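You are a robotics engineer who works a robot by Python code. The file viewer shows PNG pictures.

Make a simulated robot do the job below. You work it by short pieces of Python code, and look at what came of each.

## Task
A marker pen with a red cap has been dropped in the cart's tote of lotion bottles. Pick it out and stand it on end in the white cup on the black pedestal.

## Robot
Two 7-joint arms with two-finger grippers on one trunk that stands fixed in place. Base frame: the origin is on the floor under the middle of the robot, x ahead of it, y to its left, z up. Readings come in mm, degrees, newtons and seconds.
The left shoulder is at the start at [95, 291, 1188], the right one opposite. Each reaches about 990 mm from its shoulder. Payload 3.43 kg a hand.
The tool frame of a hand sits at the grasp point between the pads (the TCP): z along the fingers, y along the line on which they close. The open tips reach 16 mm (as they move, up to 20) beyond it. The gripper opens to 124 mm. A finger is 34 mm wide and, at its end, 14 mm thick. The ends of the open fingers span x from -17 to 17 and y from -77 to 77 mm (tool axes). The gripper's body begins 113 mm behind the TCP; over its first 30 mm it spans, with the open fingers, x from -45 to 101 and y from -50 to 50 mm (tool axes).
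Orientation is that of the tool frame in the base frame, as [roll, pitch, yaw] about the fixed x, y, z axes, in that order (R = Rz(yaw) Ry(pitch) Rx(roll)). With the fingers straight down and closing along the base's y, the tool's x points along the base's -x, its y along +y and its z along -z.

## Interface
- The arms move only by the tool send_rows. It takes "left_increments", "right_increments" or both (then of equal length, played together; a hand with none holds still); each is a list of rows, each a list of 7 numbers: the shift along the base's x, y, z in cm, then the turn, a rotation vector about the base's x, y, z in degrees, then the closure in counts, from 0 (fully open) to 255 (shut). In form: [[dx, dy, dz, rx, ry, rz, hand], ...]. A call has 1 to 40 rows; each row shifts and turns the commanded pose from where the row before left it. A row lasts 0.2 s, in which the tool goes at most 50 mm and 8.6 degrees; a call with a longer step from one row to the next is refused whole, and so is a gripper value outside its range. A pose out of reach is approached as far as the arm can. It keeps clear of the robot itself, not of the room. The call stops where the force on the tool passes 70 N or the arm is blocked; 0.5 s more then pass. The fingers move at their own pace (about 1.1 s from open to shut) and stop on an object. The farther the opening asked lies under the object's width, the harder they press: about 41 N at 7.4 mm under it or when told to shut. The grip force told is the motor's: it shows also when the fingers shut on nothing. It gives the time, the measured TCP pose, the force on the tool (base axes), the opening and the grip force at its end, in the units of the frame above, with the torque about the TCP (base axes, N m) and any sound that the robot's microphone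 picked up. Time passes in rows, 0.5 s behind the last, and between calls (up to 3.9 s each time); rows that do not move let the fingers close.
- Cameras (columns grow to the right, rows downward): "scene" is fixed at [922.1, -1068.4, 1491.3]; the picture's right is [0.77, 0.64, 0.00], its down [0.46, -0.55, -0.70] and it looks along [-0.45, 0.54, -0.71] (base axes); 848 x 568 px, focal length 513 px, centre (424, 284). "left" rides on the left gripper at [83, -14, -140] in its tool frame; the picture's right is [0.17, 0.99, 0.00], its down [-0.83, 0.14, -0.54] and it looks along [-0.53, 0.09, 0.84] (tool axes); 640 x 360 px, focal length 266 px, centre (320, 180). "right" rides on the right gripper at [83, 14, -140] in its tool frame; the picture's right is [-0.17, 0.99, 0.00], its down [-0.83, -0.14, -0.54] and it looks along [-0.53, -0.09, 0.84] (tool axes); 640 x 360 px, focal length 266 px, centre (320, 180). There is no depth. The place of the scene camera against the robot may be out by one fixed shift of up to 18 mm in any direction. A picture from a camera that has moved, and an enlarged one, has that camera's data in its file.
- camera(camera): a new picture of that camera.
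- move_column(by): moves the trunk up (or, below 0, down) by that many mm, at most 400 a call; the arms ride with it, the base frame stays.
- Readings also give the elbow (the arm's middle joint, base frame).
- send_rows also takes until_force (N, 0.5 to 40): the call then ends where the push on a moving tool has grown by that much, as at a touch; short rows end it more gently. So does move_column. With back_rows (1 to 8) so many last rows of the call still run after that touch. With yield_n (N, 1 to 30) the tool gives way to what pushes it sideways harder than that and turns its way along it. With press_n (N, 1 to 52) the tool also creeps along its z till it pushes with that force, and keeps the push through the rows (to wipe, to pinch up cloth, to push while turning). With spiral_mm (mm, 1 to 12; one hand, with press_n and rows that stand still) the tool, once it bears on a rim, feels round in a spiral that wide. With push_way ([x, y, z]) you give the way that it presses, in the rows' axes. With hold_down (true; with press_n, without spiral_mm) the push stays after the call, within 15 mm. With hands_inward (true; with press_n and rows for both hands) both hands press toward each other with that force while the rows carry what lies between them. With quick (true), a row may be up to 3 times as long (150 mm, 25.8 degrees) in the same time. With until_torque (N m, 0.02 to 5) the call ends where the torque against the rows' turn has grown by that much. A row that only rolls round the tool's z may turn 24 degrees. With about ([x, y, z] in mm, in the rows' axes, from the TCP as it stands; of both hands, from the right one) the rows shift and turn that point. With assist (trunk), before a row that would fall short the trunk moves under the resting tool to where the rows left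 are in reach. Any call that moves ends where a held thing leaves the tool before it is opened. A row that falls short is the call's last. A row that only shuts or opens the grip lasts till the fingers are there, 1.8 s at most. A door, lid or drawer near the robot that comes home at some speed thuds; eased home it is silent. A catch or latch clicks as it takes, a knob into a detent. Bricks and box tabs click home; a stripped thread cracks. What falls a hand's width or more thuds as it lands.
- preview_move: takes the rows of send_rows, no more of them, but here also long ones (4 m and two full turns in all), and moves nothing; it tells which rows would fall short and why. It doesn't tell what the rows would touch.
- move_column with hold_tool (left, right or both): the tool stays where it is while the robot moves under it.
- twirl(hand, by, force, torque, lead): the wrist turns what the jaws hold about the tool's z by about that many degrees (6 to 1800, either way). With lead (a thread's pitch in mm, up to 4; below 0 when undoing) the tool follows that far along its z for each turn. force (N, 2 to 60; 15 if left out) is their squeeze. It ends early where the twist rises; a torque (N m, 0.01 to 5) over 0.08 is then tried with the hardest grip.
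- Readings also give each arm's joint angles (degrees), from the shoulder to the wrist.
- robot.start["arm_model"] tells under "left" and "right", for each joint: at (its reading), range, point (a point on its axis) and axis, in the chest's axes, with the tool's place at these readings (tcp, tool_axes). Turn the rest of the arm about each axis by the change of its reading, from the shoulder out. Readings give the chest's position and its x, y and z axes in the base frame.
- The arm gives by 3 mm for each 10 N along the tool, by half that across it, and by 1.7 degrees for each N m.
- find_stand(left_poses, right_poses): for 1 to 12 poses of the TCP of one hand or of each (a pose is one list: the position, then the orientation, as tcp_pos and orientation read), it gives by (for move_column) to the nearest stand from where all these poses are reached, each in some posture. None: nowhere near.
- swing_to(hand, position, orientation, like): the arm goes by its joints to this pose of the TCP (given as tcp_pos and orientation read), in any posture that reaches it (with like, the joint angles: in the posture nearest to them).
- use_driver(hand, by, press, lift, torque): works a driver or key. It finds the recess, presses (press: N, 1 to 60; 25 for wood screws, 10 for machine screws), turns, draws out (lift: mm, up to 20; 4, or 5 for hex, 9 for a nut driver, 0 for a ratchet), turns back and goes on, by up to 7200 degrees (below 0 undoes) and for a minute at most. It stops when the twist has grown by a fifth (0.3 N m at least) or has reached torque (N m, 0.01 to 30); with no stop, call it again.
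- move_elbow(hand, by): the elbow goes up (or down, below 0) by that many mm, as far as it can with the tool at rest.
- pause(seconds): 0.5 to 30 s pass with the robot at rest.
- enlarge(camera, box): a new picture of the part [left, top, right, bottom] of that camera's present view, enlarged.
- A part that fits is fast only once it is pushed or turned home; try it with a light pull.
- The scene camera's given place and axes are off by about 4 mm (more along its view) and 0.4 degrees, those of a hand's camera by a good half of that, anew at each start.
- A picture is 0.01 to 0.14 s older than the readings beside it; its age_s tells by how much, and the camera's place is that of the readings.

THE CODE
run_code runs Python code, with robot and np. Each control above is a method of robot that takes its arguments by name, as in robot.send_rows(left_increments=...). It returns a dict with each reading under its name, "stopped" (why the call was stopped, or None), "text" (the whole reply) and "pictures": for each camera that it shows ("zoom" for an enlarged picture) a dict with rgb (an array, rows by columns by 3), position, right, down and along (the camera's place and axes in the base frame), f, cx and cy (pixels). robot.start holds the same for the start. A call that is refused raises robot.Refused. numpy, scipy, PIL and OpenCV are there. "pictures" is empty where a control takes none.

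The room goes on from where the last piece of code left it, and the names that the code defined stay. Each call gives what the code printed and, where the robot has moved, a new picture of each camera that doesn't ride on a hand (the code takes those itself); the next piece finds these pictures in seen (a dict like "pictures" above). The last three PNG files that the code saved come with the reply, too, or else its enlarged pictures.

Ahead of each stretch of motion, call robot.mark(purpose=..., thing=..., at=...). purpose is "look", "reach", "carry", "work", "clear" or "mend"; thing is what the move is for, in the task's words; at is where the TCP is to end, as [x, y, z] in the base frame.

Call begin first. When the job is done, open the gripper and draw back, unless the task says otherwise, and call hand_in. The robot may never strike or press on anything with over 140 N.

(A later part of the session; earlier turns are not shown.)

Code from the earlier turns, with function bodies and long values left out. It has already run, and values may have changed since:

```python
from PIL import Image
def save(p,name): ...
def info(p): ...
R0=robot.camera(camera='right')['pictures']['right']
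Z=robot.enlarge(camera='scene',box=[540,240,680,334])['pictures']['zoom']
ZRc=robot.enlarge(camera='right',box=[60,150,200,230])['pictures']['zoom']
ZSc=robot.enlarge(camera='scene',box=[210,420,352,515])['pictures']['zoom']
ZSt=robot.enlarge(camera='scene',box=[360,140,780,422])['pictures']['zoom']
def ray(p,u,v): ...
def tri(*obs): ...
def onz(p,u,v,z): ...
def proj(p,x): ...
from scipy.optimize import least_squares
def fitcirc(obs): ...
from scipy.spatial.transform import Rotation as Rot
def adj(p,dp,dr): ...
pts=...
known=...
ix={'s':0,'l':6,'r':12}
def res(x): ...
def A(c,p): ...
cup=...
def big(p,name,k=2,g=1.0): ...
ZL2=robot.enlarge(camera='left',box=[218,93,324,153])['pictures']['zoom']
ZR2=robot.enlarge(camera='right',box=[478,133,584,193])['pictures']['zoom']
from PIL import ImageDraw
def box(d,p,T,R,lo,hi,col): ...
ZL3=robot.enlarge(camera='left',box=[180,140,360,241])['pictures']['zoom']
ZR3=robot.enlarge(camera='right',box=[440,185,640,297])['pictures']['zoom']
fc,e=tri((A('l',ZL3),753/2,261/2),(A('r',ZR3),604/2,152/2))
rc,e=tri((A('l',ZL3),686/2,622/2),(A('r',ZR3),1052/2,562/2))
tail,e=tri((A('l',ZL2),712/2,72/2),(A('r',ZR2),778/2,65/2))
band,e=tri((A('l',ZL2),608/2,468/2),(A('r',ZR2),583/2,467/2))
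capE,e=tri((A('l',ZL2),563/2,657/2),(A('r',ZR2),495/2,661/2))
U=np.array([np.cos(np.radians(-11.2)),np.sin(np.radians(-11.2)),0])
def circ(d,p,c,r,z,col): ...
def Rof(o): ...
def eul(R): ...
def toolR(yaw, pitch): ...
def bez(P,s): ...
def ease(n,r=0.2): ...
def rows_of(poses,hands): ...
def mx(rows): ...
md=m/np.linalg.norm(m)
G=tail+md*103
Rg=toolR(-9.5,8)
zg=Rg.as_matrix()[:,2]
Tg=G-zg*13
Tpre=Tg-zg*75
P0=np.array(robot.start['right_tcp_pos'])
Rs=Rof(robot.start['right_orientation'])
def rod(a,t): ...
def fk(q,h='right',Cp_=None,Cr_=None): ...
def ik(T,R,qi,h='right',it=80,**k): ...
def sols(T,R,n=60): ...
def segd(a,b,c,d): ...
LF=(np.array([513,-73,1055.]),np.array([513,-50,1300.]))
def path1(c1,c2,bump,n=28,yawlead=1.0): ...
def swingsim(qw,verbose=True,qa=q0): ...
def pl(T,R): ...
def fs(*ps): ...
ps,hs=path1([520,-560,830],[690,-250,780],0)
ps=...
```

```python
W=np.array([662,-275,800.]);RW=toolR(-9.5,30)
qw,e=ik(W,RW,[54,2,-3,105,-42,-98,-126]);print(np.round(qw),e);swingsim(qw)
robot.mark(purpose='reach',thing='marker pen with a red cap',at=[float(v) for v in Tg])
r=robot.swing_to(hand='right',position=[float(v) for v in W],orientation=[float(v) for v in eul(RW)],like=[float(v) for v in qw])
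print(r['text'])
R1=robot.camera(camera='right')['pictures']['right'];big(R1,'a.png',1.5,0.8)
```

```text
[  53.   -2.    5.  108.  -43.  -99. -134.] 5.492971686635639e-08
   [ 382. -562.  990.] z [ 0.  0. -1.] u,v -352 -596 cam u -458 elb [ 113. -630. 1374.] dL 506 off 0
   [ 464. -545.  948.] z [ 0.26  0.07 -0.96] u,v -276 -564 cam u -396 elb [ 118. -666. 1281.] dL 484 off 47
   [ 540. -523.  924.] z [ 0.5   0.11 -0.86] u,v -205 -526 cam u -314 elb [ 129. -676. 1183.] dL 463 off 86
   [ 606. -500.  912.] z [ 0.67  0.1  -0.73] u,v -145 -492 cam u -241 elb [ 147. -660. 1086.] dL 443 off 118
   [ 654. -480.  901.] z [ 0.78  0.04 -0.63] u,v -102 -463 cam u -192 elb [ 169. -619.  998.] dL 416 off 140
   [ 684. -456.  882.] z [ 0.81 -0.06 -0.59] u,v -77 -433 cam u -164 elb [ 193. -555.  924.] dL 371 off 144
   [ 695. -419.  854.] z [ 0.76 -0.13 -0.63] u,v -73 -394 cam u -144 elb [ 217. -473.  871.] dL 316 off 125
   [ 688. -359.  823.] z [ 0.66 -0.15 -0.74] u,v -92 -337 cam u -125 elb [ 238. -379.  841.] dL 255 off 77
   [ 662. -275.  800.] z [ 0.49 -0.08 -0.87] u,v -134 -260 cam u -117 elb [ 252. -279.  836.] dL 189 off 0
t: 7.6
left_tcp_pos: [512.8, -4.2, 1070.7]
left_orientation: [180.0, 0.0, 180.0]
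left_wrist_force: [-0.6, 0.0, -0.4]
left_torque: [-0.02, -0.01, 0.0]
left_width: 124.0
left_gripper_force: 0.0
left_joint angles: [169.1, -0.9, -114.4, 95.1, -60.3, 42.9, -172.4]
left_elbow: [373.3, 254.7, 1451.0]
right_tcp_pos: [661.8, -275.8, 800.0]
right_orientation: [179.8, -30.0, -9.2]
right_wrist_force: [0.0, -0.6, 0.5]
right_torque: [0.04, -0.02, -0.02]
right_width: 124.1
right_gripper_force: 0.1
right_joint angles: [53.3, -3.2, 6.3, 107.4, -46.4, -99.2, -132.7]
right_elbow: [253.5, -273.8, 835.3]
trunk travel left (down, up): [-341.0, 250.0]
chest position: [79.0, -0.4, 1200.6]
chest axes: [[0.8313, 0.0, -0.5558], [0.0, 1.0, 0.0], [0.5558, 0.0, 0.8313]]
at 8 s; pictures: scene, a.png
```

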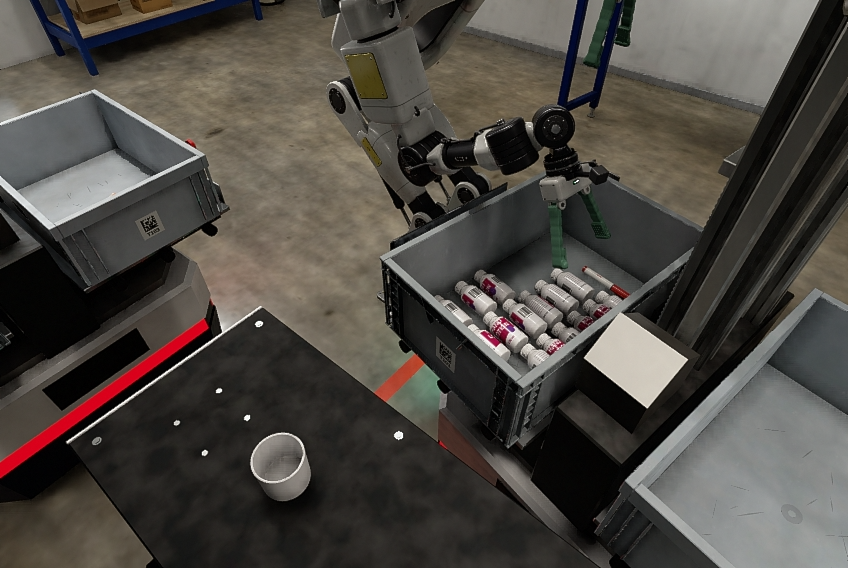

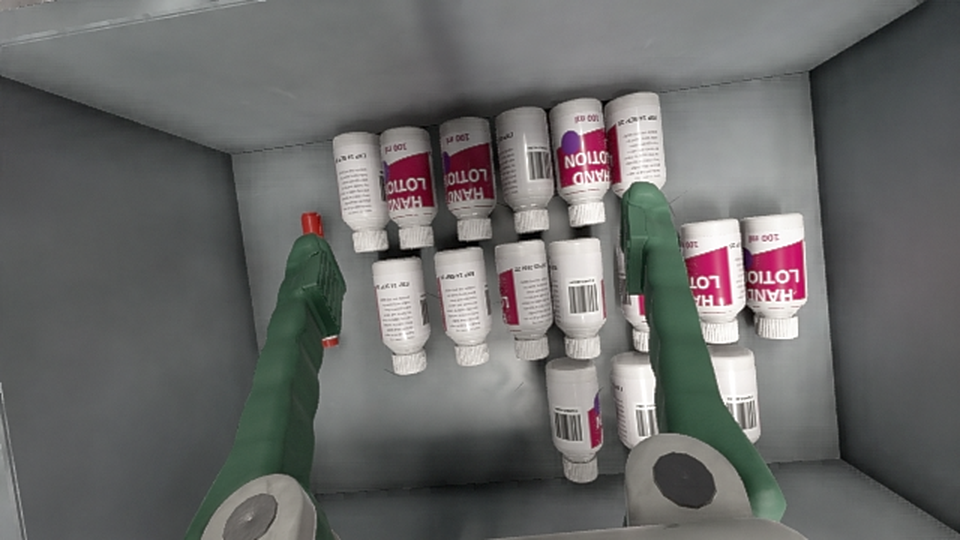

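```python
print([np.round(proj(R1,x)*1.5,1) for x in(tail,capE,fc)])
def cur(r):return np.array(r['right_tcp_pos']),Rof(r['right_orientation'])
def sl(Ra,Rb,s):return Rot.from_rotvec((Rb*Ra.inv()).as_rotvec()*s)*Ra
Tc,Rc=cur(r)
Tpre=Tg-zg*65
ss=ease(12,0.3)
ps2=[(bez([Tc,Tpre+[-18,-30,70],Tpre],s),sl(Rc,Rg,s)) for s in ss]
rows2=rows_of(ps2,[min(178,178*(i+1)/6) for i in range(12)]);print(mx(rows2))
for yaw in(-55,-65):
  Rp=toolR(yaw,98);Tp=np.array([cup[0],cup[1],781])-Rp.as_matrix()[:,2]*13
  ps=[(Tpre,Rg),(Tg,Rg),(Tpre,Rg)]+[(bez([Tpre,[690,-230,860],[640,-520,920],Tp+[0,0,105]],s),toolR(-9.5+(yaw+9.5)*s,8+90*s)) for s in np.linspace(0,1,17)[1:]]+[(Tp,Rp)]
  print(robot.preview_move(right_increments=rows2+rows_of(ps,178))['text'])
ZG=robot.enlarge(camera='scene',box=[470,95,740,276])['pictures']['zoom']
g=A('s',ZG)
a=(255*(np.asarray(ZG['rgb'])/255.)**0.6).astype(np.uint8);im=Image.fromarray(a);d=ImageDraw.Draw(im)
box(d,g,Tc,Rc.as_matrix(),(-45,-50,-143),(101,50,-113),'yellow');im.save('a.png')
L1=robot.camera(camera='left')['pictures']['left'];big(L1,'b.png',2,0.8)
```

```text
[array([337.8, 342.2]), array([316.3, 210.8]), array([238.8, 152. ])]
(np.float64(30.06458565522347), np.float64(2.3350466980325013))
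right hand would fall short: row 26, 27, 28, 29, 30, 31 (row 26: joint 3 at its end (1 is at the shoulder); short by 21.0 mm and 2.0 degrees; another posture of the arm reaches the last pose; with assist the robot looks for a place from which the rows are in reach)
right hand would fall short: row 28, 29, 30, 31 (row 28: joint 3 at its end (1 is at the shoulder); short by 25.0 mm and 2.0 degrees; another posture of the arm reaches the last pose; with assist the robot looks for a place from which the rows are in reach)
at 8 s; pictures: scene, a.png, b.png
```

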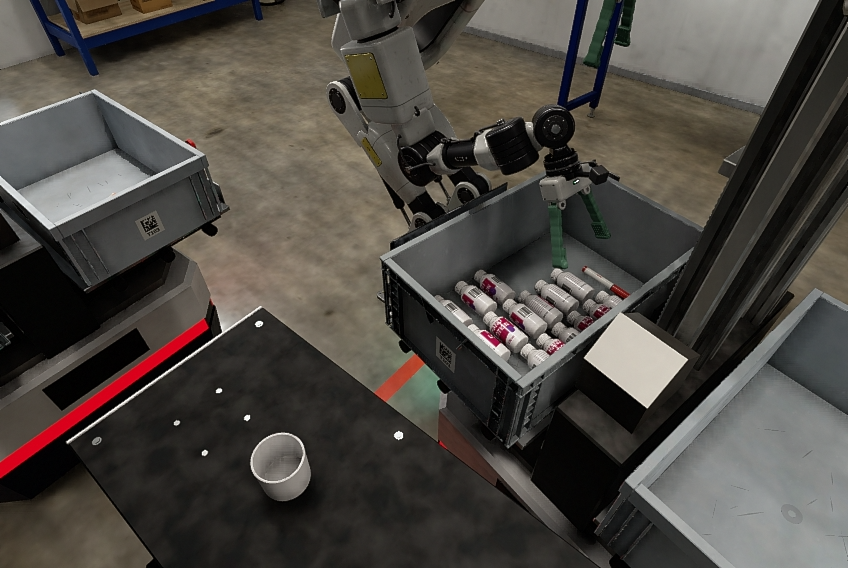

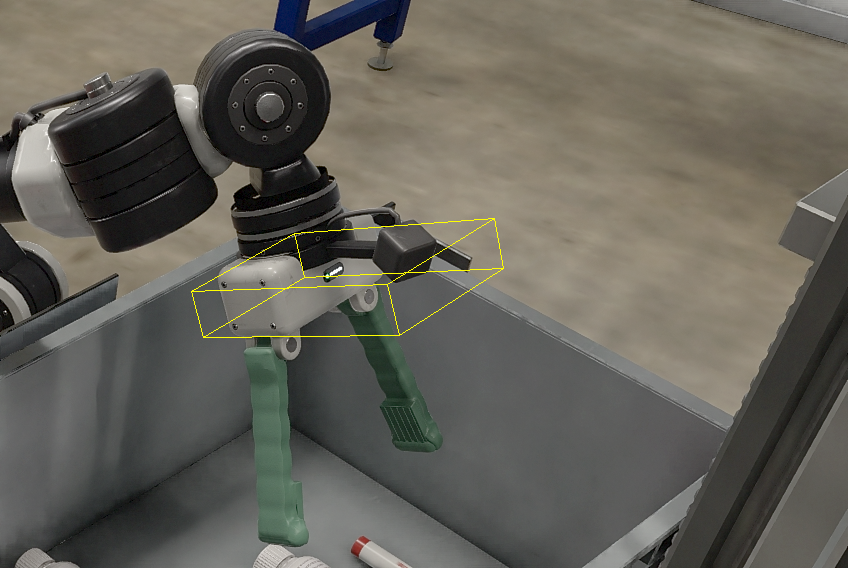

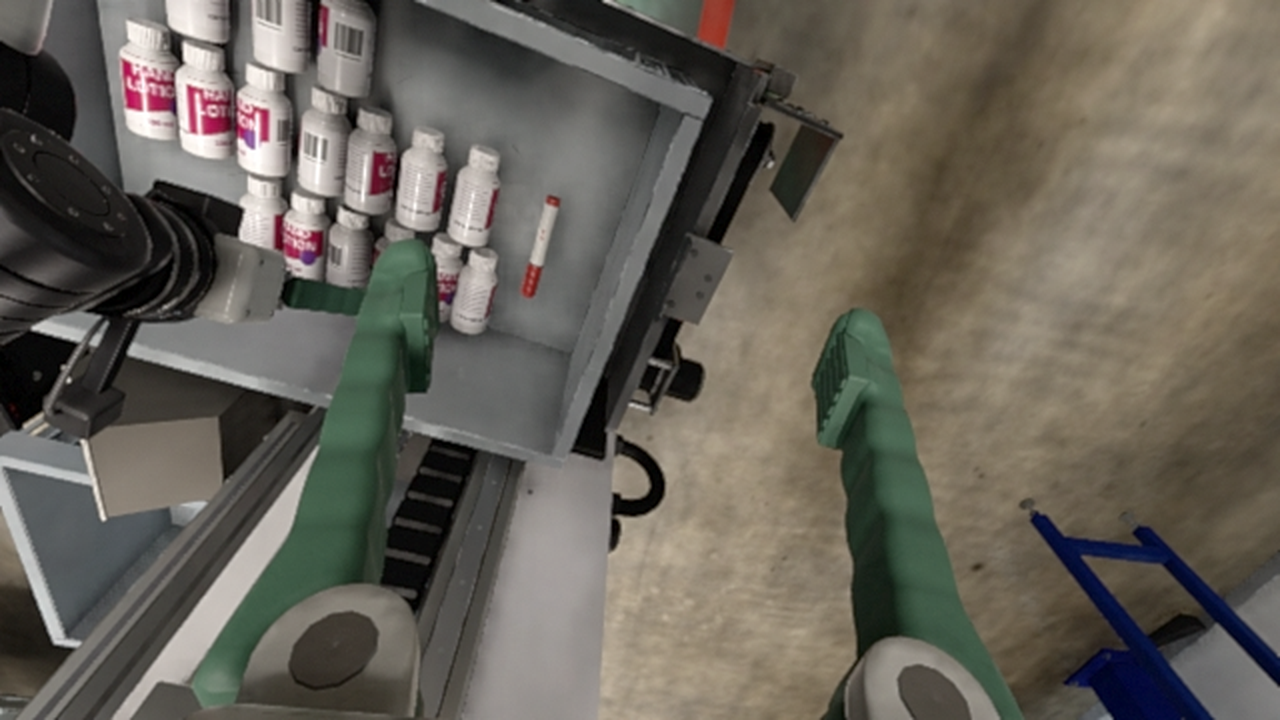

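```python
import time
def carry(T0,yaw,c1,c2,ky=1,kp=1,n=16,dz=105,ss=None):
    Rp=toolR(yaw,98);Tp=np.array([cup[0],cup[1],781])-Rp.as_matrix()[:,2]*13
    if ss is None:ss=np.linspace(0,1,n+1)
    return [(bez([T0,c1,c2,Tp+[0,0,dz]],s),toolR(-9.5+(yaw+9.5)*(1-(1-s)**ky),8+90*(1-(1-s)**kp))) for s in ss],Tp,Rp
t0=time.time()
for yaw in(-62,-72):
  for c1,c2 in(([690,-230,860],[640,-520,920]),([700,-230,900],[720,-520,930])):
    for ky,kp in((1,1),(2,1),(1,2),(2,2),(3,1)):
      ps,Tp,Rp=carry(Tpre,yaw,c1,c2,ky,kp)
      ps=[(Tpre,Rg),(Tg,Rg)]+ps+[(Tp-[0,0,8],Rp)]
      print(yaw,c2,ky,kp,robot.preview_move(right_increments=rows2+rows_of(ps,178))['text'][:150])
print(time.time()-t0)
```

```text
-62 [640, -520, 920] 1 1 right hand would fall short: row 28, 29, 30, 31 (row 28: joint 3 at its end (1 is at the shoulder); short by 67.0 mm and 6.0 degrees; another posture 
-62 [640, -520, 920] 2 1 right hand would fall short: row 29, 30, 31 (row 29: joint 3 at its end (1 is at the shoulder); short by 61.0 mm and 5.0 degrees; another posture of t
-62 [640, -520, 920] 1 2 right hand would fall short: row 29, 30, 31 (row 29: joint 3, 5 at its end (1 is at the shoulder); short by 45.0 mm and 2.0 degrees; another posture o
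-62 [640, -520, 920] 2 2 right hand would fall short: row 29, 30, 31 (row 29: joint 3 at its end (1 is at the shoulder); short by 21.0 mm and 0.0 degrees; another posture of t
-62 [640, -520, 920] 3 1 right hand would fall short: row 29, 30, 31 (row 29: joint 3 at its end (1 is at the shoulder); short by 49.0 mm and 4.0 degrees; another posture of t
-62 [720, -520, 930] 1 1 right hand would fall short: row 27, 28, 29, 30, 31 (row 27: joint 3 at its end (1 is at the shoulder); short by 9.0 mm and 1.0 degrees; another postu
-62 [720, -520, 930] 2 1 right hand would fall short: row 29, 30, 31 (row 29: joint 3 at its end (1 is at the shoulder); short by 62.0 mm and 4.0 degrees; another posture of t
-62 [720, -520, 930] 1 2 right hand would fall short: row 29, 30, 31 (row 29: joint 3, 5 at its end (1 is at the shoulder); short by 62.0 mm and 3.0 degrees; another posture o
-62 [720, -520, 930] 2 2 right hand would fall short: row 29, 30, 31 (row 29: joint 3 at its end (1 is at the shoulder); short by 31.0 mm and 0.0 degrees; another posture of t
-62 [720, -520, 930] 3 1 right hand would fall short: row 29, 30, 31 (row 29: joint 3 at its end (1 is at the shoulder); short by 58.0 mm and 4.0 degrees; another posture of t
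-72 [640, -520, 920] 1 1 right hand would fall short: row 30 (row 30: joint 3 at its end (1 is at the shoulder); short by 66.0 mm and 5.0 degrees; another posture of the arm r
-72 [640, -520, 920] 2 1 right hand would fall short: row 30 (row 30: joint 3 at its end (1 is at the shoulder); short by 27.0 mm and 2.0 degrees; another posture of the arm r
-72 [640, -520, 920] 1 2 right hand would fall short: row 30 (row 30: joint 3 at its end (1 is at the shoulder); short by 45.0 mm and 2.0 degrees; another posture of the arm r
-72 [640, -520, 920] 2 2 right hand would fall short: row 22, 23, 24, 25, 26, 30 (row 22: joint 6 at its end (1 is at the shoulder); short by 37.0 mm and 6.0 degrees; another 
-72 [640, -520, 920] 3 1 right hand would fall short: row 21, 22, 23, 24, 30 (row 21: joint 6 at its end (1 is at the shoulder); short by 17.0 mm and 2.0 degrees; another post
-72 [720, -520, 930] 1 1 right hand would fall short: row 30 (row 30: joint 3 at its end (1 is at the shoulder); short by 63.0 mm and 4.0 degrees; another posture of the arm r
-72 [720, -520, 930] 2 1 every row is in reach
-72 [720, -520, 930] 1 2 right hand would fall short: row 30 (row 30: joint 3 at its end (1 is at the shoulder); short by 47.0 mm and 2.0 degrees; another posture of the arm r
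-72 [720, -520, 930] 2 2 every row is in reach
-72 [720, -520, 930] 3 1 right hand would fall short: row 22, 23, 30 (row 22: joint 6 at its end (1 is at the shoulder); short by 27.0 mm and 3.0 degrees; another posture of t
24.120973348617554
at 8 s; pictures: scene
```

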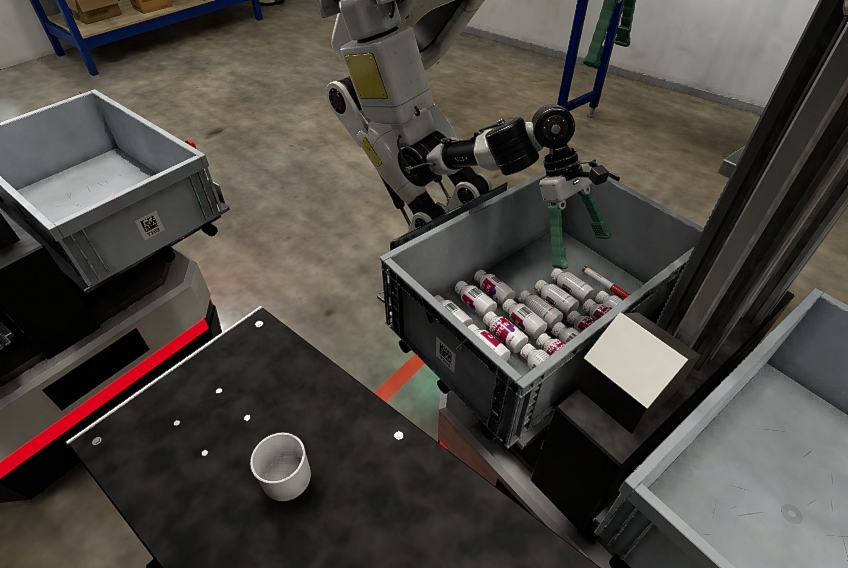

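```python
r=robot.send_rows(right_increments=rows2)
def show(r):print(r['stopped']);print('\n'.join(l for l in r['text'].split('\n') if not l.startswith('left_')))
show(r)
R2=robot.camera(camera='right')['pictures']['right'];big(R2,'a.png',2,0.8)
ZR4=robot.enlarge(camera='right',box=[200,70,440,205])['pictures']['zoom'];big(ZR4,'b.png',2,0.8)
L2=robot.camera(camera='left')['pictures']['left'];big(L2,'c.png',2,0.8)
Tc,Rc=cur(r)
print([np.round(proj(R2,x)*2,1) for x in(tail,band,capE,fc,Tc)])
print([np.round(proj(ZR4,x)*2,1) for x in(tail,band,capE,Tc,Tc+Rc.apply([0,0,18]),Tc+Rc.apply([14,19,0]),Tc+Rc.apply([14,-19,0]))])
```

```text
None
t: 10.2
right_tcp_pos: [714.7, -103.9, 651.4]
right_orientation: [-179.8, -8.0, -10.1]
right_wrist_force: [-0.5, -0.4, 0.8]
right_torque: [0.05, 0.0, 0.03]
right_width: 37.6
right_gripper_force: 0.1
right_joint angles: [73.9, -6.3, -17.5, 52.1, -31.4, -84.2, -120.8]
right_elbow: [365.5, -237.5, 916.3]
right joints allow a turn about the tool's z of: [200.0, -160.0]
trunk travel left (down, up): [-341.0, 250.0]
chest position: [79.1, -0.3, 1200.5]
chest axes: [[0.8313, 0.0, -0.5559], [0.0, 1.0, -0.0001], [0.5559, 0.0001, 0.8313]]
[array([678.8, 451.1]), array([651.6, 285.7]), array([631.2, 175.7]), array([395.3,   5.9]), array([642.4, 350.7])]
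[array([742.2, 828.6]), array([669.6, 387.3]), array([615. ,  93.7]), array([644. , 559.4]), array([643.7, 483.7]), array([798.2, 424.2]), array([451.5, 475.7])]
at 11 s; pictures: scene, a.png, b.png, c.png
```

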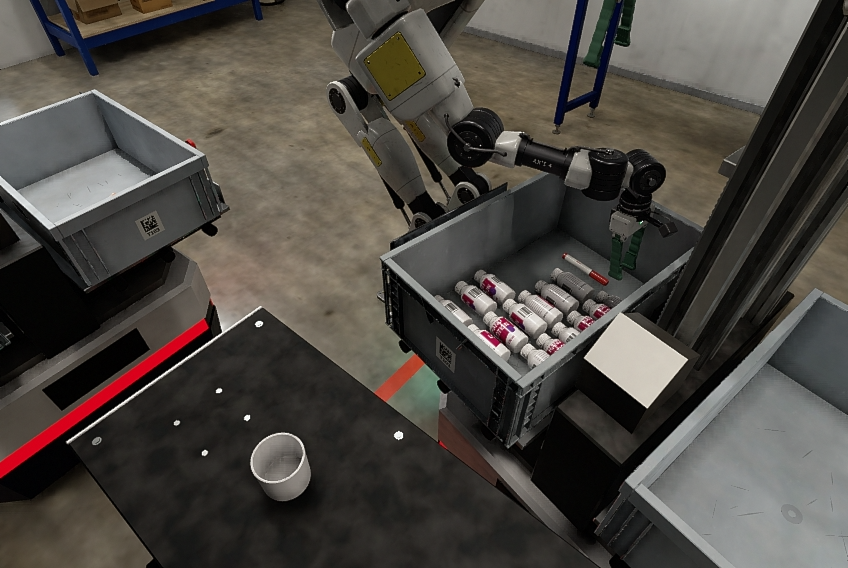

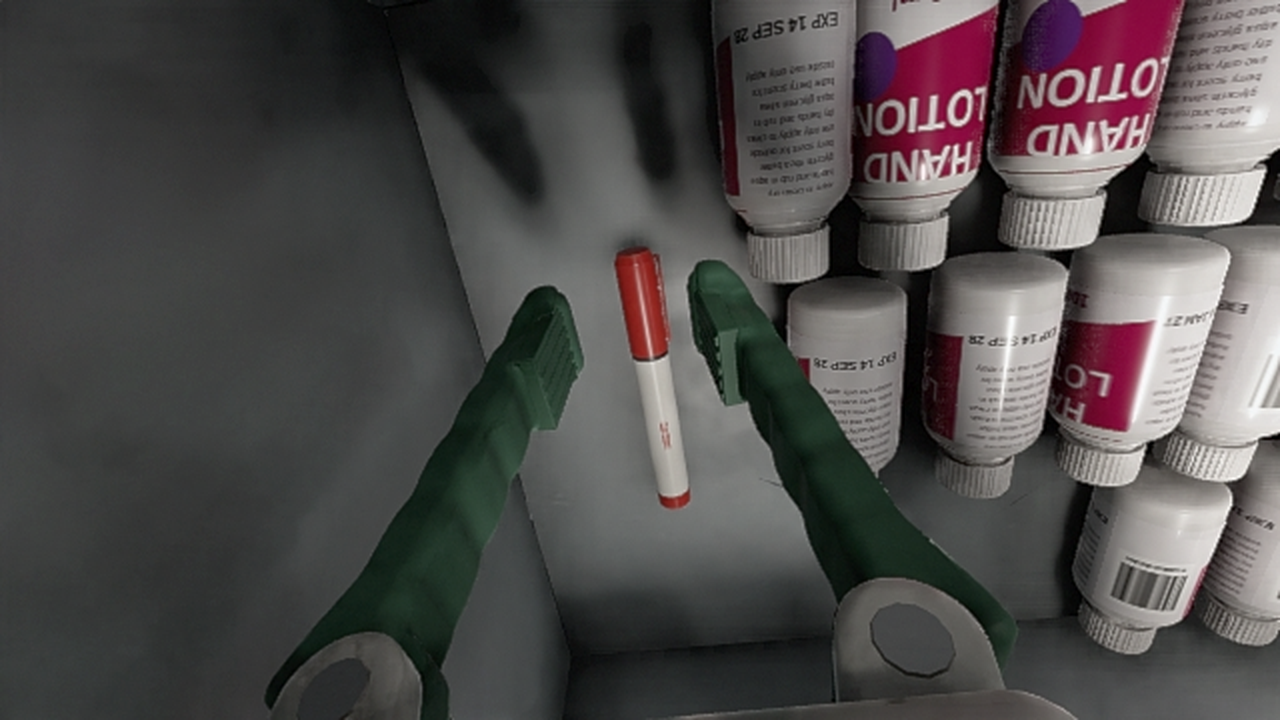

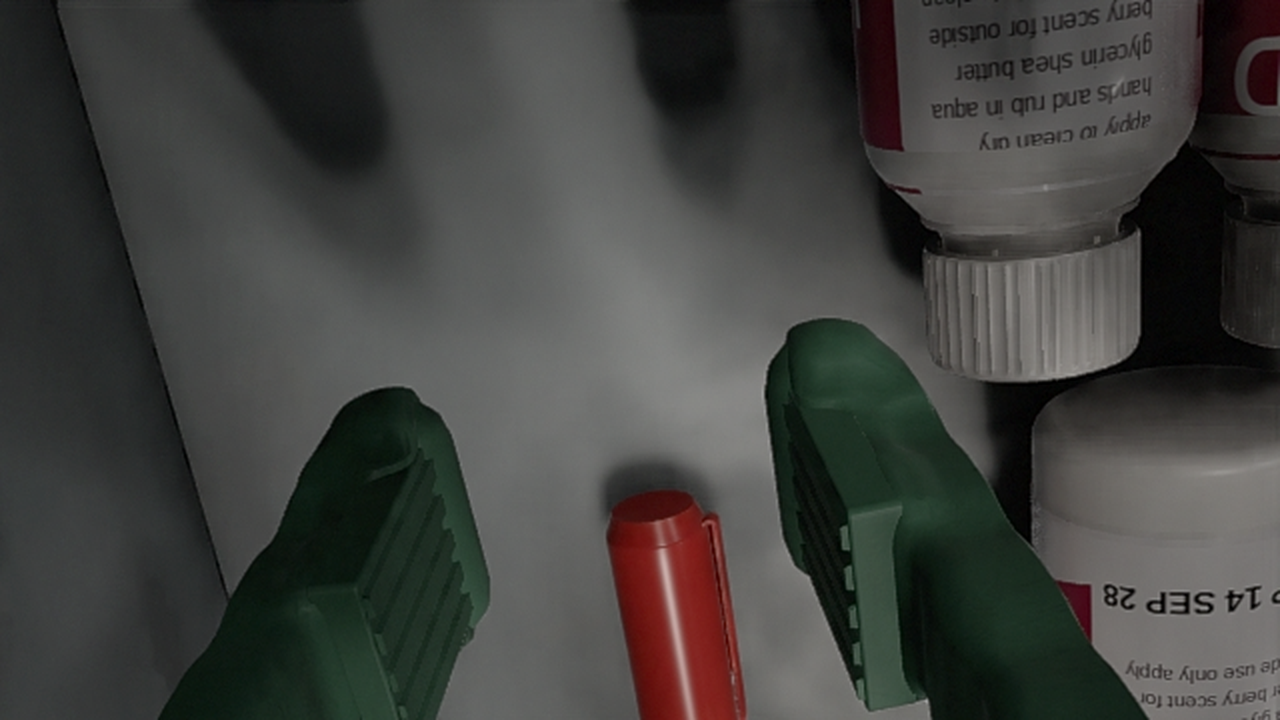

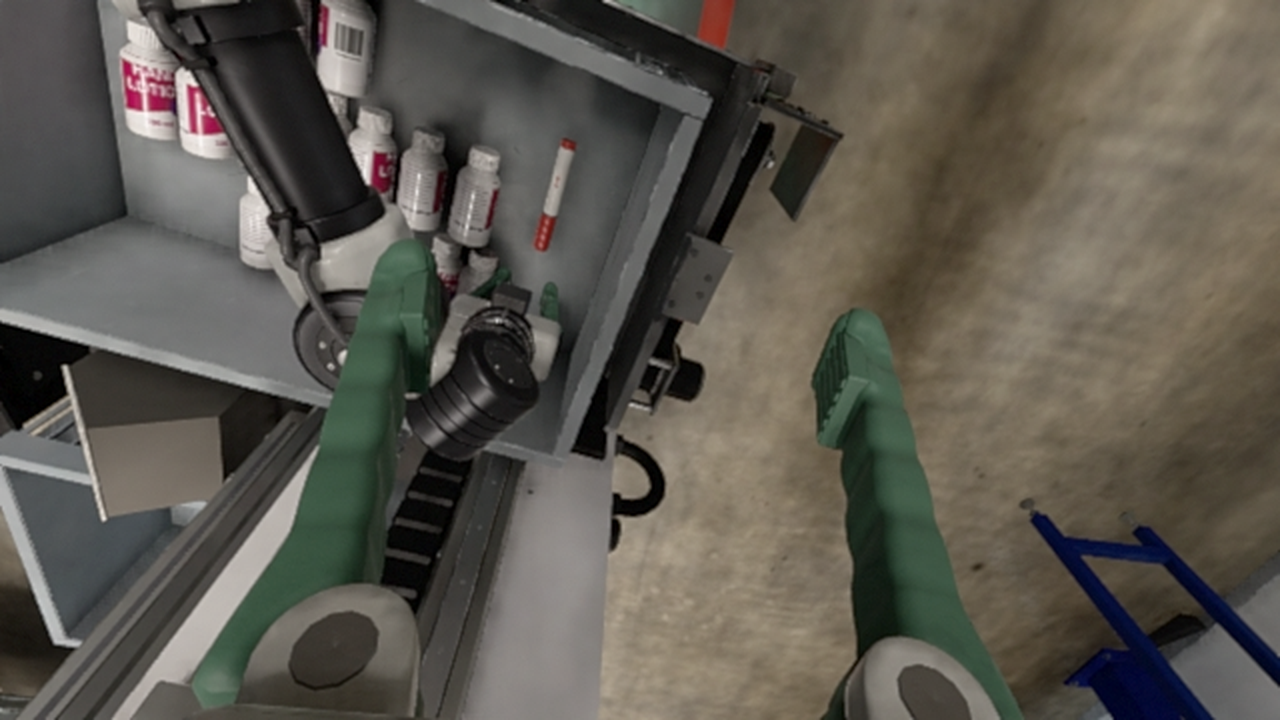

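```python
ZL5=robot.enlarge(camera='left',box=[222,65,336,129])['pictures']['zoom']; big(ZL5,'a.png',2,0.7)
ZR5=robot.enlarge(camera='right',box=[190,115,457,265])['pictures']['zoom'];big(ZR5,'b.png',2,0.7)
ZS5=robot.enlarge(camera='scene',box=[545,200,695,300])['pictures']['zoom'];big(ZS5,'c.png',1.5,0.7)
rr=robot.camera(camera='right');R3=rr['pictures']['right'];print(rr['text'][:200])
def redc(p,bx):
    a=np.asarray(p['rgb']).astype(int)[bx[1]:bx[3],bx[0]:bx[2]];mk=(a[...,0]-a[...,1]>45);ys,xs=np.nonzero(mk);return xs.mean()+bx[0],ys.mean()+bx[1],len(xs)
print(redc(R2,[295,110,345,190]),redc(R3,[295,110,345,190]))
```

```text
taken
(np.float64(321.2631578947368), np.float64(151.60721247563353), 1026) (np.float64(325.51683168316833), np.float64(177.04752475247523), 505)
at 11 s; pictures: a.png, b.png, c.png
```

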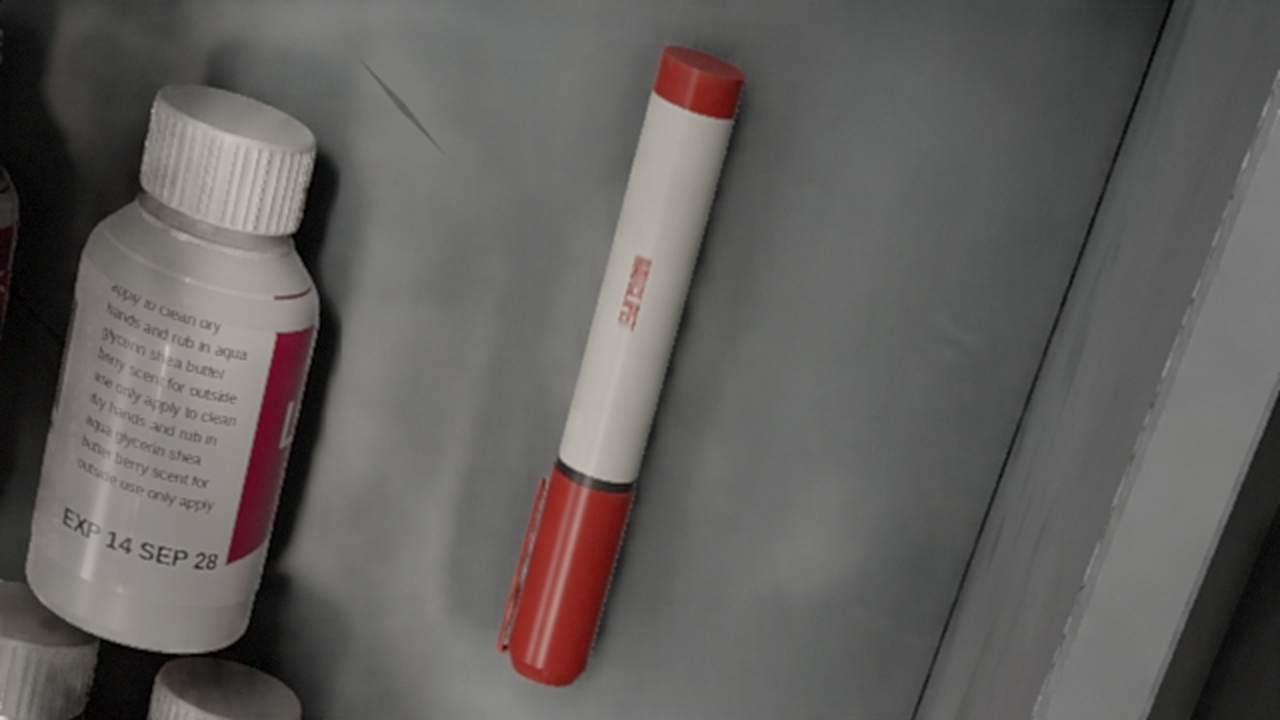

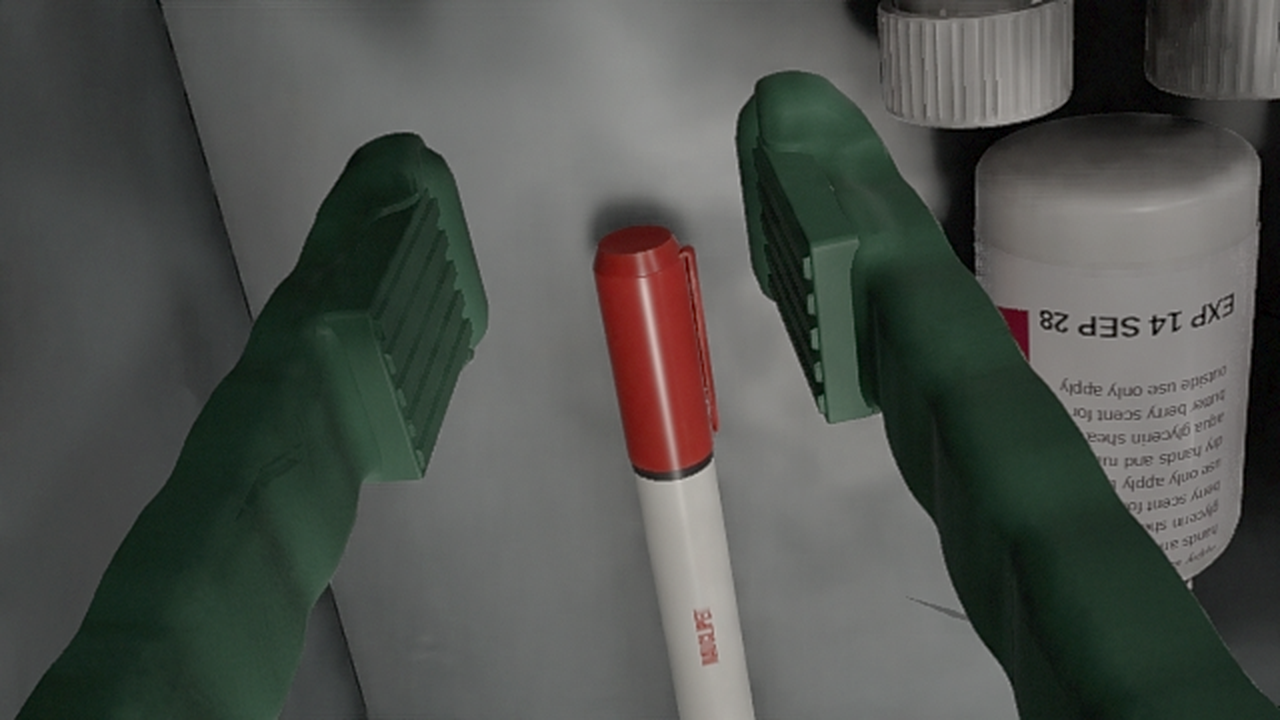

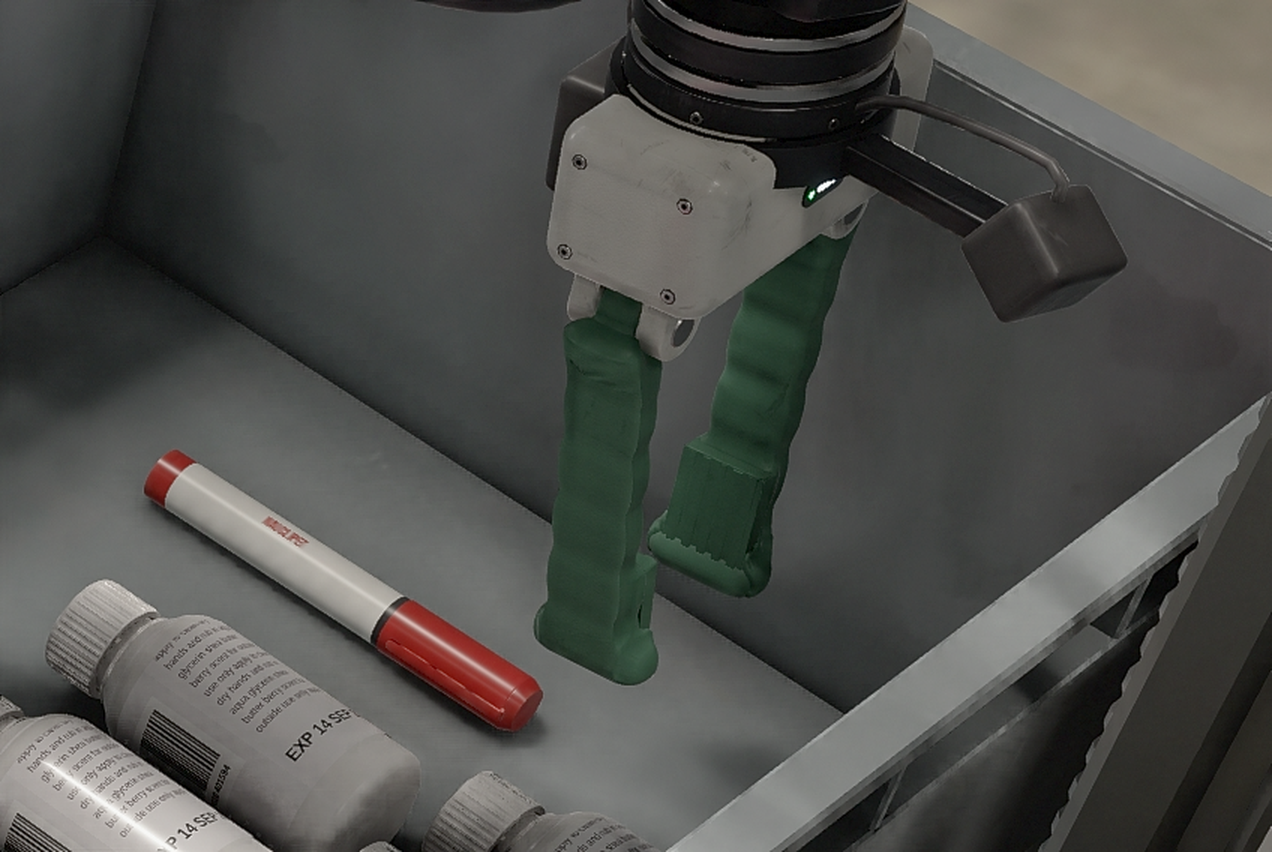

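```python
R4=robot.camera(camera='right')['pictures']['right'];big(R4,'a.png',2,0.8)
print(redc(R3,[295,140,360,300]),redc(R4,[295,140,360,300]))
ZR6=robot.enlarge(camera='right',box=[200,150,467,300])['pictures']['zoom'];big(ZR6,'b.png',2,0.7)
print('tail',tri((A('l',ZL5),703/2,63/2),(A('s',ZS5),161/1.5,473/1.5)),onz(A('l',ZL5),703/2,63/2,572.5))
print('band',tri((A('l',ZL5),596/2,475/2),(A('s',ZS5),390/1.5,622/1.5)),onz(A('l',ZL5),596/2,475/2,573),onz(ZR5,672/2,460/2,573))
print('cap',tri((A('l',ZL5),548/2,671/2),(A('s',ZS5),528/1.5,710/1.5)),onz(A('l',ZL5),548/2,671/2,573.3),onz(ZR5,636/2,239/2,573.3),tri((ZR5,636/2,239/2),(A('s',ZS5),528/1.5,710/1.5)))
# pad corners in the tool frame
def tool(x):return np.round(Rc.inv().apply(np.array(x)-Tc),1)
def ontoolz(p,u,v,z):
    o,d=ray(p,u,v);o=Rc.inv().apply(o-Tc);d=Rc.inv().apply(d);return np.round(o+d*(z-o[2])/d[2],1)
for z in(-16,-20,-24):print([ontoolz(ZR5,u/2,v/2,z) for u,v in((370,314),(421,478),(811,246),(829,422))])
print([ontoolz(ZR5,u/2,v/2,13) for u,v in((445,160),(487,320),(738,115),(755,280))])
print(tool(tri((ZR5,370/2,314/2),(A('s',ZS5),762/1.5,478/1.5))[0]),tool(tri((ZR5,421/2,478/2),(A('s',ZS5),685/1.5,446/1.5))[0]))
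```

```text
(np.float64(328.0659340659341), np.float64(193.86613386613385), 1001) (np.float64(327.95905834186283), np.float64(193.5997952917093), 977)
tail (array([559. , -77.4, 570.3]), [1.3, 1.3]) [557.3 -77.8 572.5]
band (array([645.4, -92.6, 571.7]), [0.7, 0.7]) [644.3 -92.7 573. ] [643.7 -86.8 573. ]
cap (array([692.8, -99.6, 570.8]), [1.6, 1.6]) [ 690.2 -100.   573.3] [692.1 -95.8 573.3] (array([692. , -95.4, 568.7]), [1.5, 1.5])
[array([ 10.9, -27.6, -16. ]), array([-13.3, -27.8, -16. ]), array([ 11.6,  22.2, -16. ]), array([-12.8,  22.3, -16. ])]
[array([ 13.3, -26.2, -20. ]), array([-10.1, -26.5, -20. ]), array([ 13.9,  21.9, -20. ]), array([ -9.7,  22. , -20. ])]
[array([ 15.7, -24.9, -24. ]), array([ -6.9, -25.1, -24. ]), array([ 16.3,  21.6, -24. ]), array([ -6.5,  21.7, -24. ])]
[array([ 15.1, -21.4,  13. ]), array([ -9.9, -21.4,  13. ]), array([15.2, 16.9, 13. ]), array([-9.5, 16.3, 13. ])]
[ 10.2 -27.8 -15.7] [-14.7 -28.5 -14.2]
at 11 s; pictures: a.png, b.png
```

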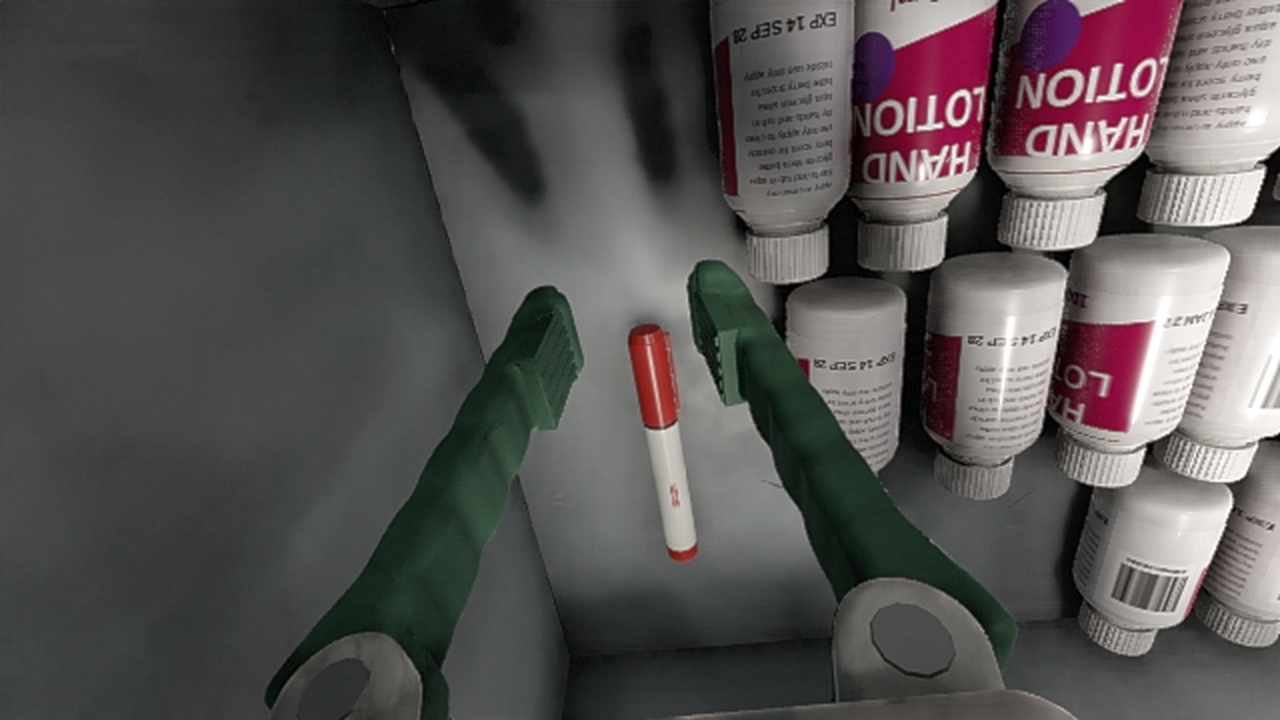

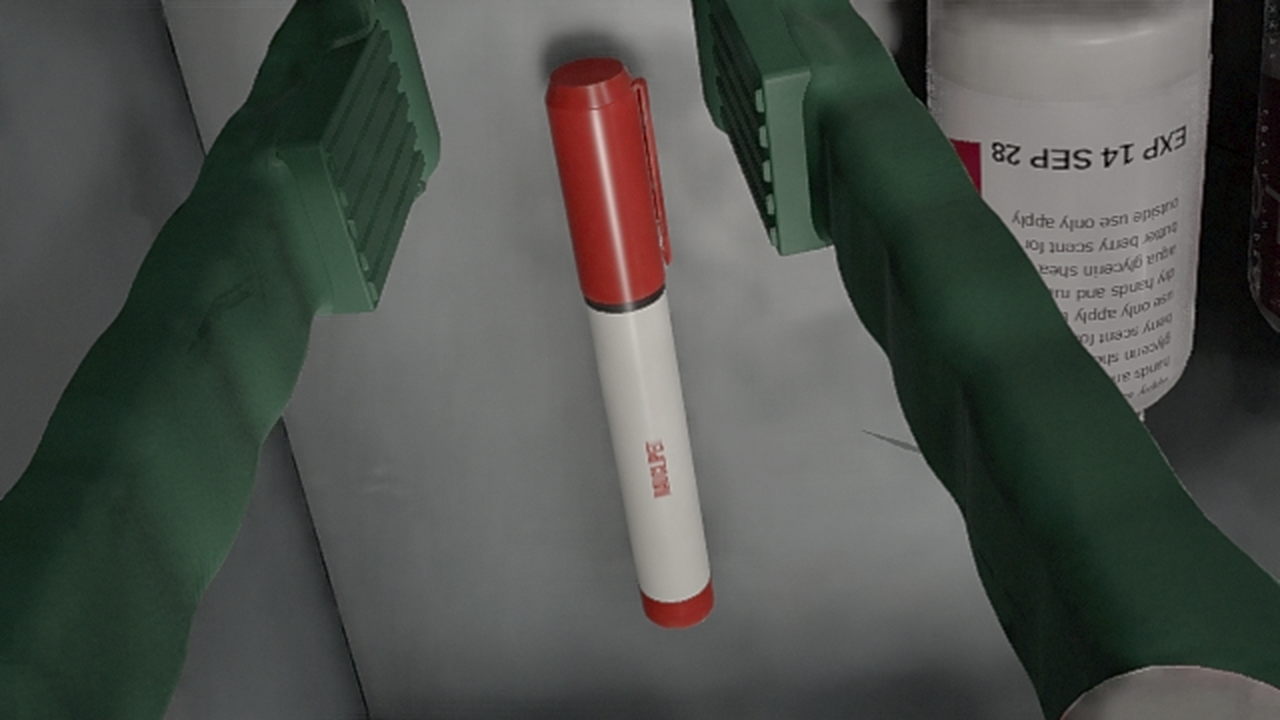

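```python
RsM=Rs;R1R=Rof([179.8,-30.0,-9.2]);R2R=Rc
pts2={k:[(c,p,u,v,Rs) for c,p,u,v in pts[k]] for k in('NL','NR','FR','b1','b2','b3','b4','b5')}
pts2['tail0']=[('l',ZL2,356,36,None),('r',ZR2,389,32.5,Rs),('s',Z,265,172,None)]
pts2['band0']=[('l',ZL2,304,234,None),('r',ZR2,291.5,233.5,Rs),('s',Z,440,287,None)]
pts2['fc']=[('l',ZL3,376.5,130.5,None),('r',ZR3,302,76,Rs),('r',R1,232/1.5,154/1.5,R1R),('r',R4,192,4,R2R)]
pts2['rc']=[('l',ZL3,343,311,None),('r',ZR3,526,281,Rs)]
pts2['nlf']=[('r',R4,285.5,328.5,R2R),('s',ZS5,70,236/1.5,None)]
pts2['tail']=[('l',ZL5,351.5,31.5,None),('s',ZS5,161/1.5,473/1.5,None),('r',ZR6,679/2,606/2,R2R)]
pts2['cap']=[('r',ZR6,588/2,73/2,R2R),('s',ZS5,528/1.5,710/1.5,None),('l',ZL5,274,335.5,None)]
pts2['padA']=[('r',ZR5,185,157,R2R),('s',ZS5,762/1.5,478/1.5,None)]
pts2['padB']=[('r',ZR5,210.5,239,R2R),('s',ZS5,685/1.5,446/1.5,None)]
n2=list(pts2)
def adj2(x,c,p,Rt):
    k=ix[c]
    if c=='r':return adj(p,Rt.apply(x[k:k+3]),Rt.apply(x[k+3:k+6]))
    return adj(p,x[k:k+3],x[k+3:k+6])
def res2(x):
    r=list(x[0:3]/12)+list(x[3:6]/0.4)+list(x[6:9]/2)+list(x[9:12]/0.3)+list(x[12:15]/2)+list(x[15:18]/0.3)
    for i,n in enumerate(n2):
        X=x[21+3*i:24+3*i]
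        for c,p,u,v,Rt in pts2[n]:r+=list((proj(adj2(x,c,p,Rt),X)-[u,v])/max(1.0,p['f']/600))
    for p,X,u,v in known:r+=list((proj(adj2(x,'s',p,None),X)-[u,v])/8)
    a,b,z=x[18:21]
    for (sx,sy),(u,v) in zip(((1,-1),(-1,-1),(1,1),(-1,1)),((370,314),(421,478),(811,246),(829,422))):
        r+=list((proj(adj2(x,'r',ZR5,R2R),T2+R2R.apply([sx*a,sy*b,z]))-[u/2,v/2])/1.5)
    r+=list((T2+R2R.apply([a,-b,z])-x[-6:-3])/0.5)+list((T2+R2R.apply([-a,-b,z])-x[-3:])/0.5)
    return np.array(r)
T2=Tc.copy()
x0=np.concatenate([np.zeros(18),[12,25,-16]]+[tri(*[(o[1],o[2],o[3]) for o in pts2[n]])[0] for n in n2])
s=least_squares(res2,x0);x2=s.x;print(np.round(x2[:21].reshape(-1,3),2),np.abs(s.fun).max())
B={n:x2[21+3*i:24+3*i] for i,n in enumerate(n2)}
for n in n2:print(n,np.round(B[n],1))
cup,_=fitcirc([(adj2(x2,'s',ZSc,None),[(435,76),(243,262),(372,378),(566,195),(300,131),(515,307)]),(adj2(x2,'r',ZRc,Rs),[(160,198),(225,148),(379,258),(312,309)])]);print(cup,_)
m=B['cap']-B['tail'];print(np.linalg.norm(m),np.degrees(np.arctan2(m[1],m[0])))
```

```text
[[-7.600e-01 -3.800e+00 -6.770e+00]
 [-1.500e-01 -1.600e-01  4.500e-01]
 [ 7.500e-01  3.000e-01 -5.500e-01]
 [ 3.000e-02 -8.000e-02 -1.600e-01]
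 [-5.400e-01  1.640e+00 -1.210e+00]
 [-4.100e-01  1.500e-01  2.000e-02]
 [ 1.195e+01  2.461e+01 -1.850e+01]] 1.3544445787847506
NL [472.4  43.6 773.3]
NR [ 355.5 -543.9  772. ]
FR [ 748.2 -620.7  771.8]
b1 [  303.4 -1006.7   676.6]
b2 [ 303.8 -921.6  676.2]
b3 [  388.5 -1006.8   676.7]
b4 [ 389.2 -921.7  677.2]
b5 [ 614.2 -775.2  678.3]
tail0 [624.2 -88.2 573.2]
band0 [ 710.8 -103.4  573.9]
fc [842.  -47.4 566.1]
rc [843.9 -45.3 773.3]
nlf [483.2  26.2 560.8]
tail [558.  -75.  572.7]
cap [690.9 -98.6 573.1]
padA [728.  -81.4 671.5]
padB [704.8 -77.1 668.2]
[ 524.23387138 -944.67501272  747.02660775   39.89789926] [-0.2  0.1  0.6  0.2  0.3 -1.  -0.2 -0.3  0.5  0. ]
134.99119551391283 -10.065471260544363
at 11 s; pictures: none, as the robot has not moved
```

```python
md=m/np.linalg.norm(m);G=B['tail']+md*106
Rg=toolR(-9.9,0);Tg=np.array([G[0],G[1]-0.4,584.5])
Tc,Rc=cur(r);Te=Tg+[0,0,7]
ss=ease(8,0.3)
ps3=[(bez([Tc,Te+[3,-0.5,45],Te],s),sl(Rc,Rg,min(1,s*1.3))) for s in ss]
rows3=rows_of(ps3,178);print(mx(rows3))
pv=robot.preview_move(right_increments=rows3+[[0,0,-0.7,0,0,0,178]]);print(pv['text'])
if 'every row' in pv['text']:
    robot.mark(purpose='reach',thing='marker pen with a red cap',at=[float(v) for v in Tg])
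    r=robot.send_rows(right_increments=rows3);print(r['stopped'],r['right_tcp_pos'],r['right_orientation'],r['right_wrist_force'])
    if not r['stopped']:
        Tc,Rc=cur(r)
        r=robot.send_rows(right_increments=rows_of([(Tc+(Tg-Tc)*s,sl(Rc,Rg,s)) for s in(0,.45,.8,1)],178),until_force=2.5)
    show(r)
    ZR7=robot.enlarge(camera='right',box=[160,90,480,270])['pictures']['zoom'];big(ZR7,'a.png',2,0.7)
    ZS7=robot.enlarge(camera='scene',box=[545,215,665,295])['pictures']['zoom'];big(ZS7,'b.png',1.5,0.7)
```

```text
(np.float64(14.021160045888621), np.float64(1.6502273996956713))
every row is in reach
None [664.0, -94.9, 590.7] [179.8, -0.1, -9.5] [0.8, -0.3, -0.2]
None
t: 13.3
right_tcp_pos: [662.0, -94.4, 585.8]
right_orientation: [-179.7, 0.3, -10.1]
right_wrist_force: [0.2, -1.1, 1.3]
right_torque: [-0.07, -0.02, 0.0]
right_width: 37.6
right_gripper_force: 0.1
right_joint angles: [71.7, -7.7, -16.2, 44.4, -31.7, -81.8, -121.1]
right_elbow: [351.8, -231.6, 906.9]
right joints allow a turn about the tool's z of: [170.0, -160.0]
trunk travel left (down, up): [-341.0, 250.0]
chest position: [78.9, -0.5, 1200.5]
chest axes: [[0.8313, 0.0, -0.5558], [0.0, 1.0, 0.0], [0.5558, -0.0001, 0.8313]]
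at 13 s; pictures: scene, a.png, b.png
```

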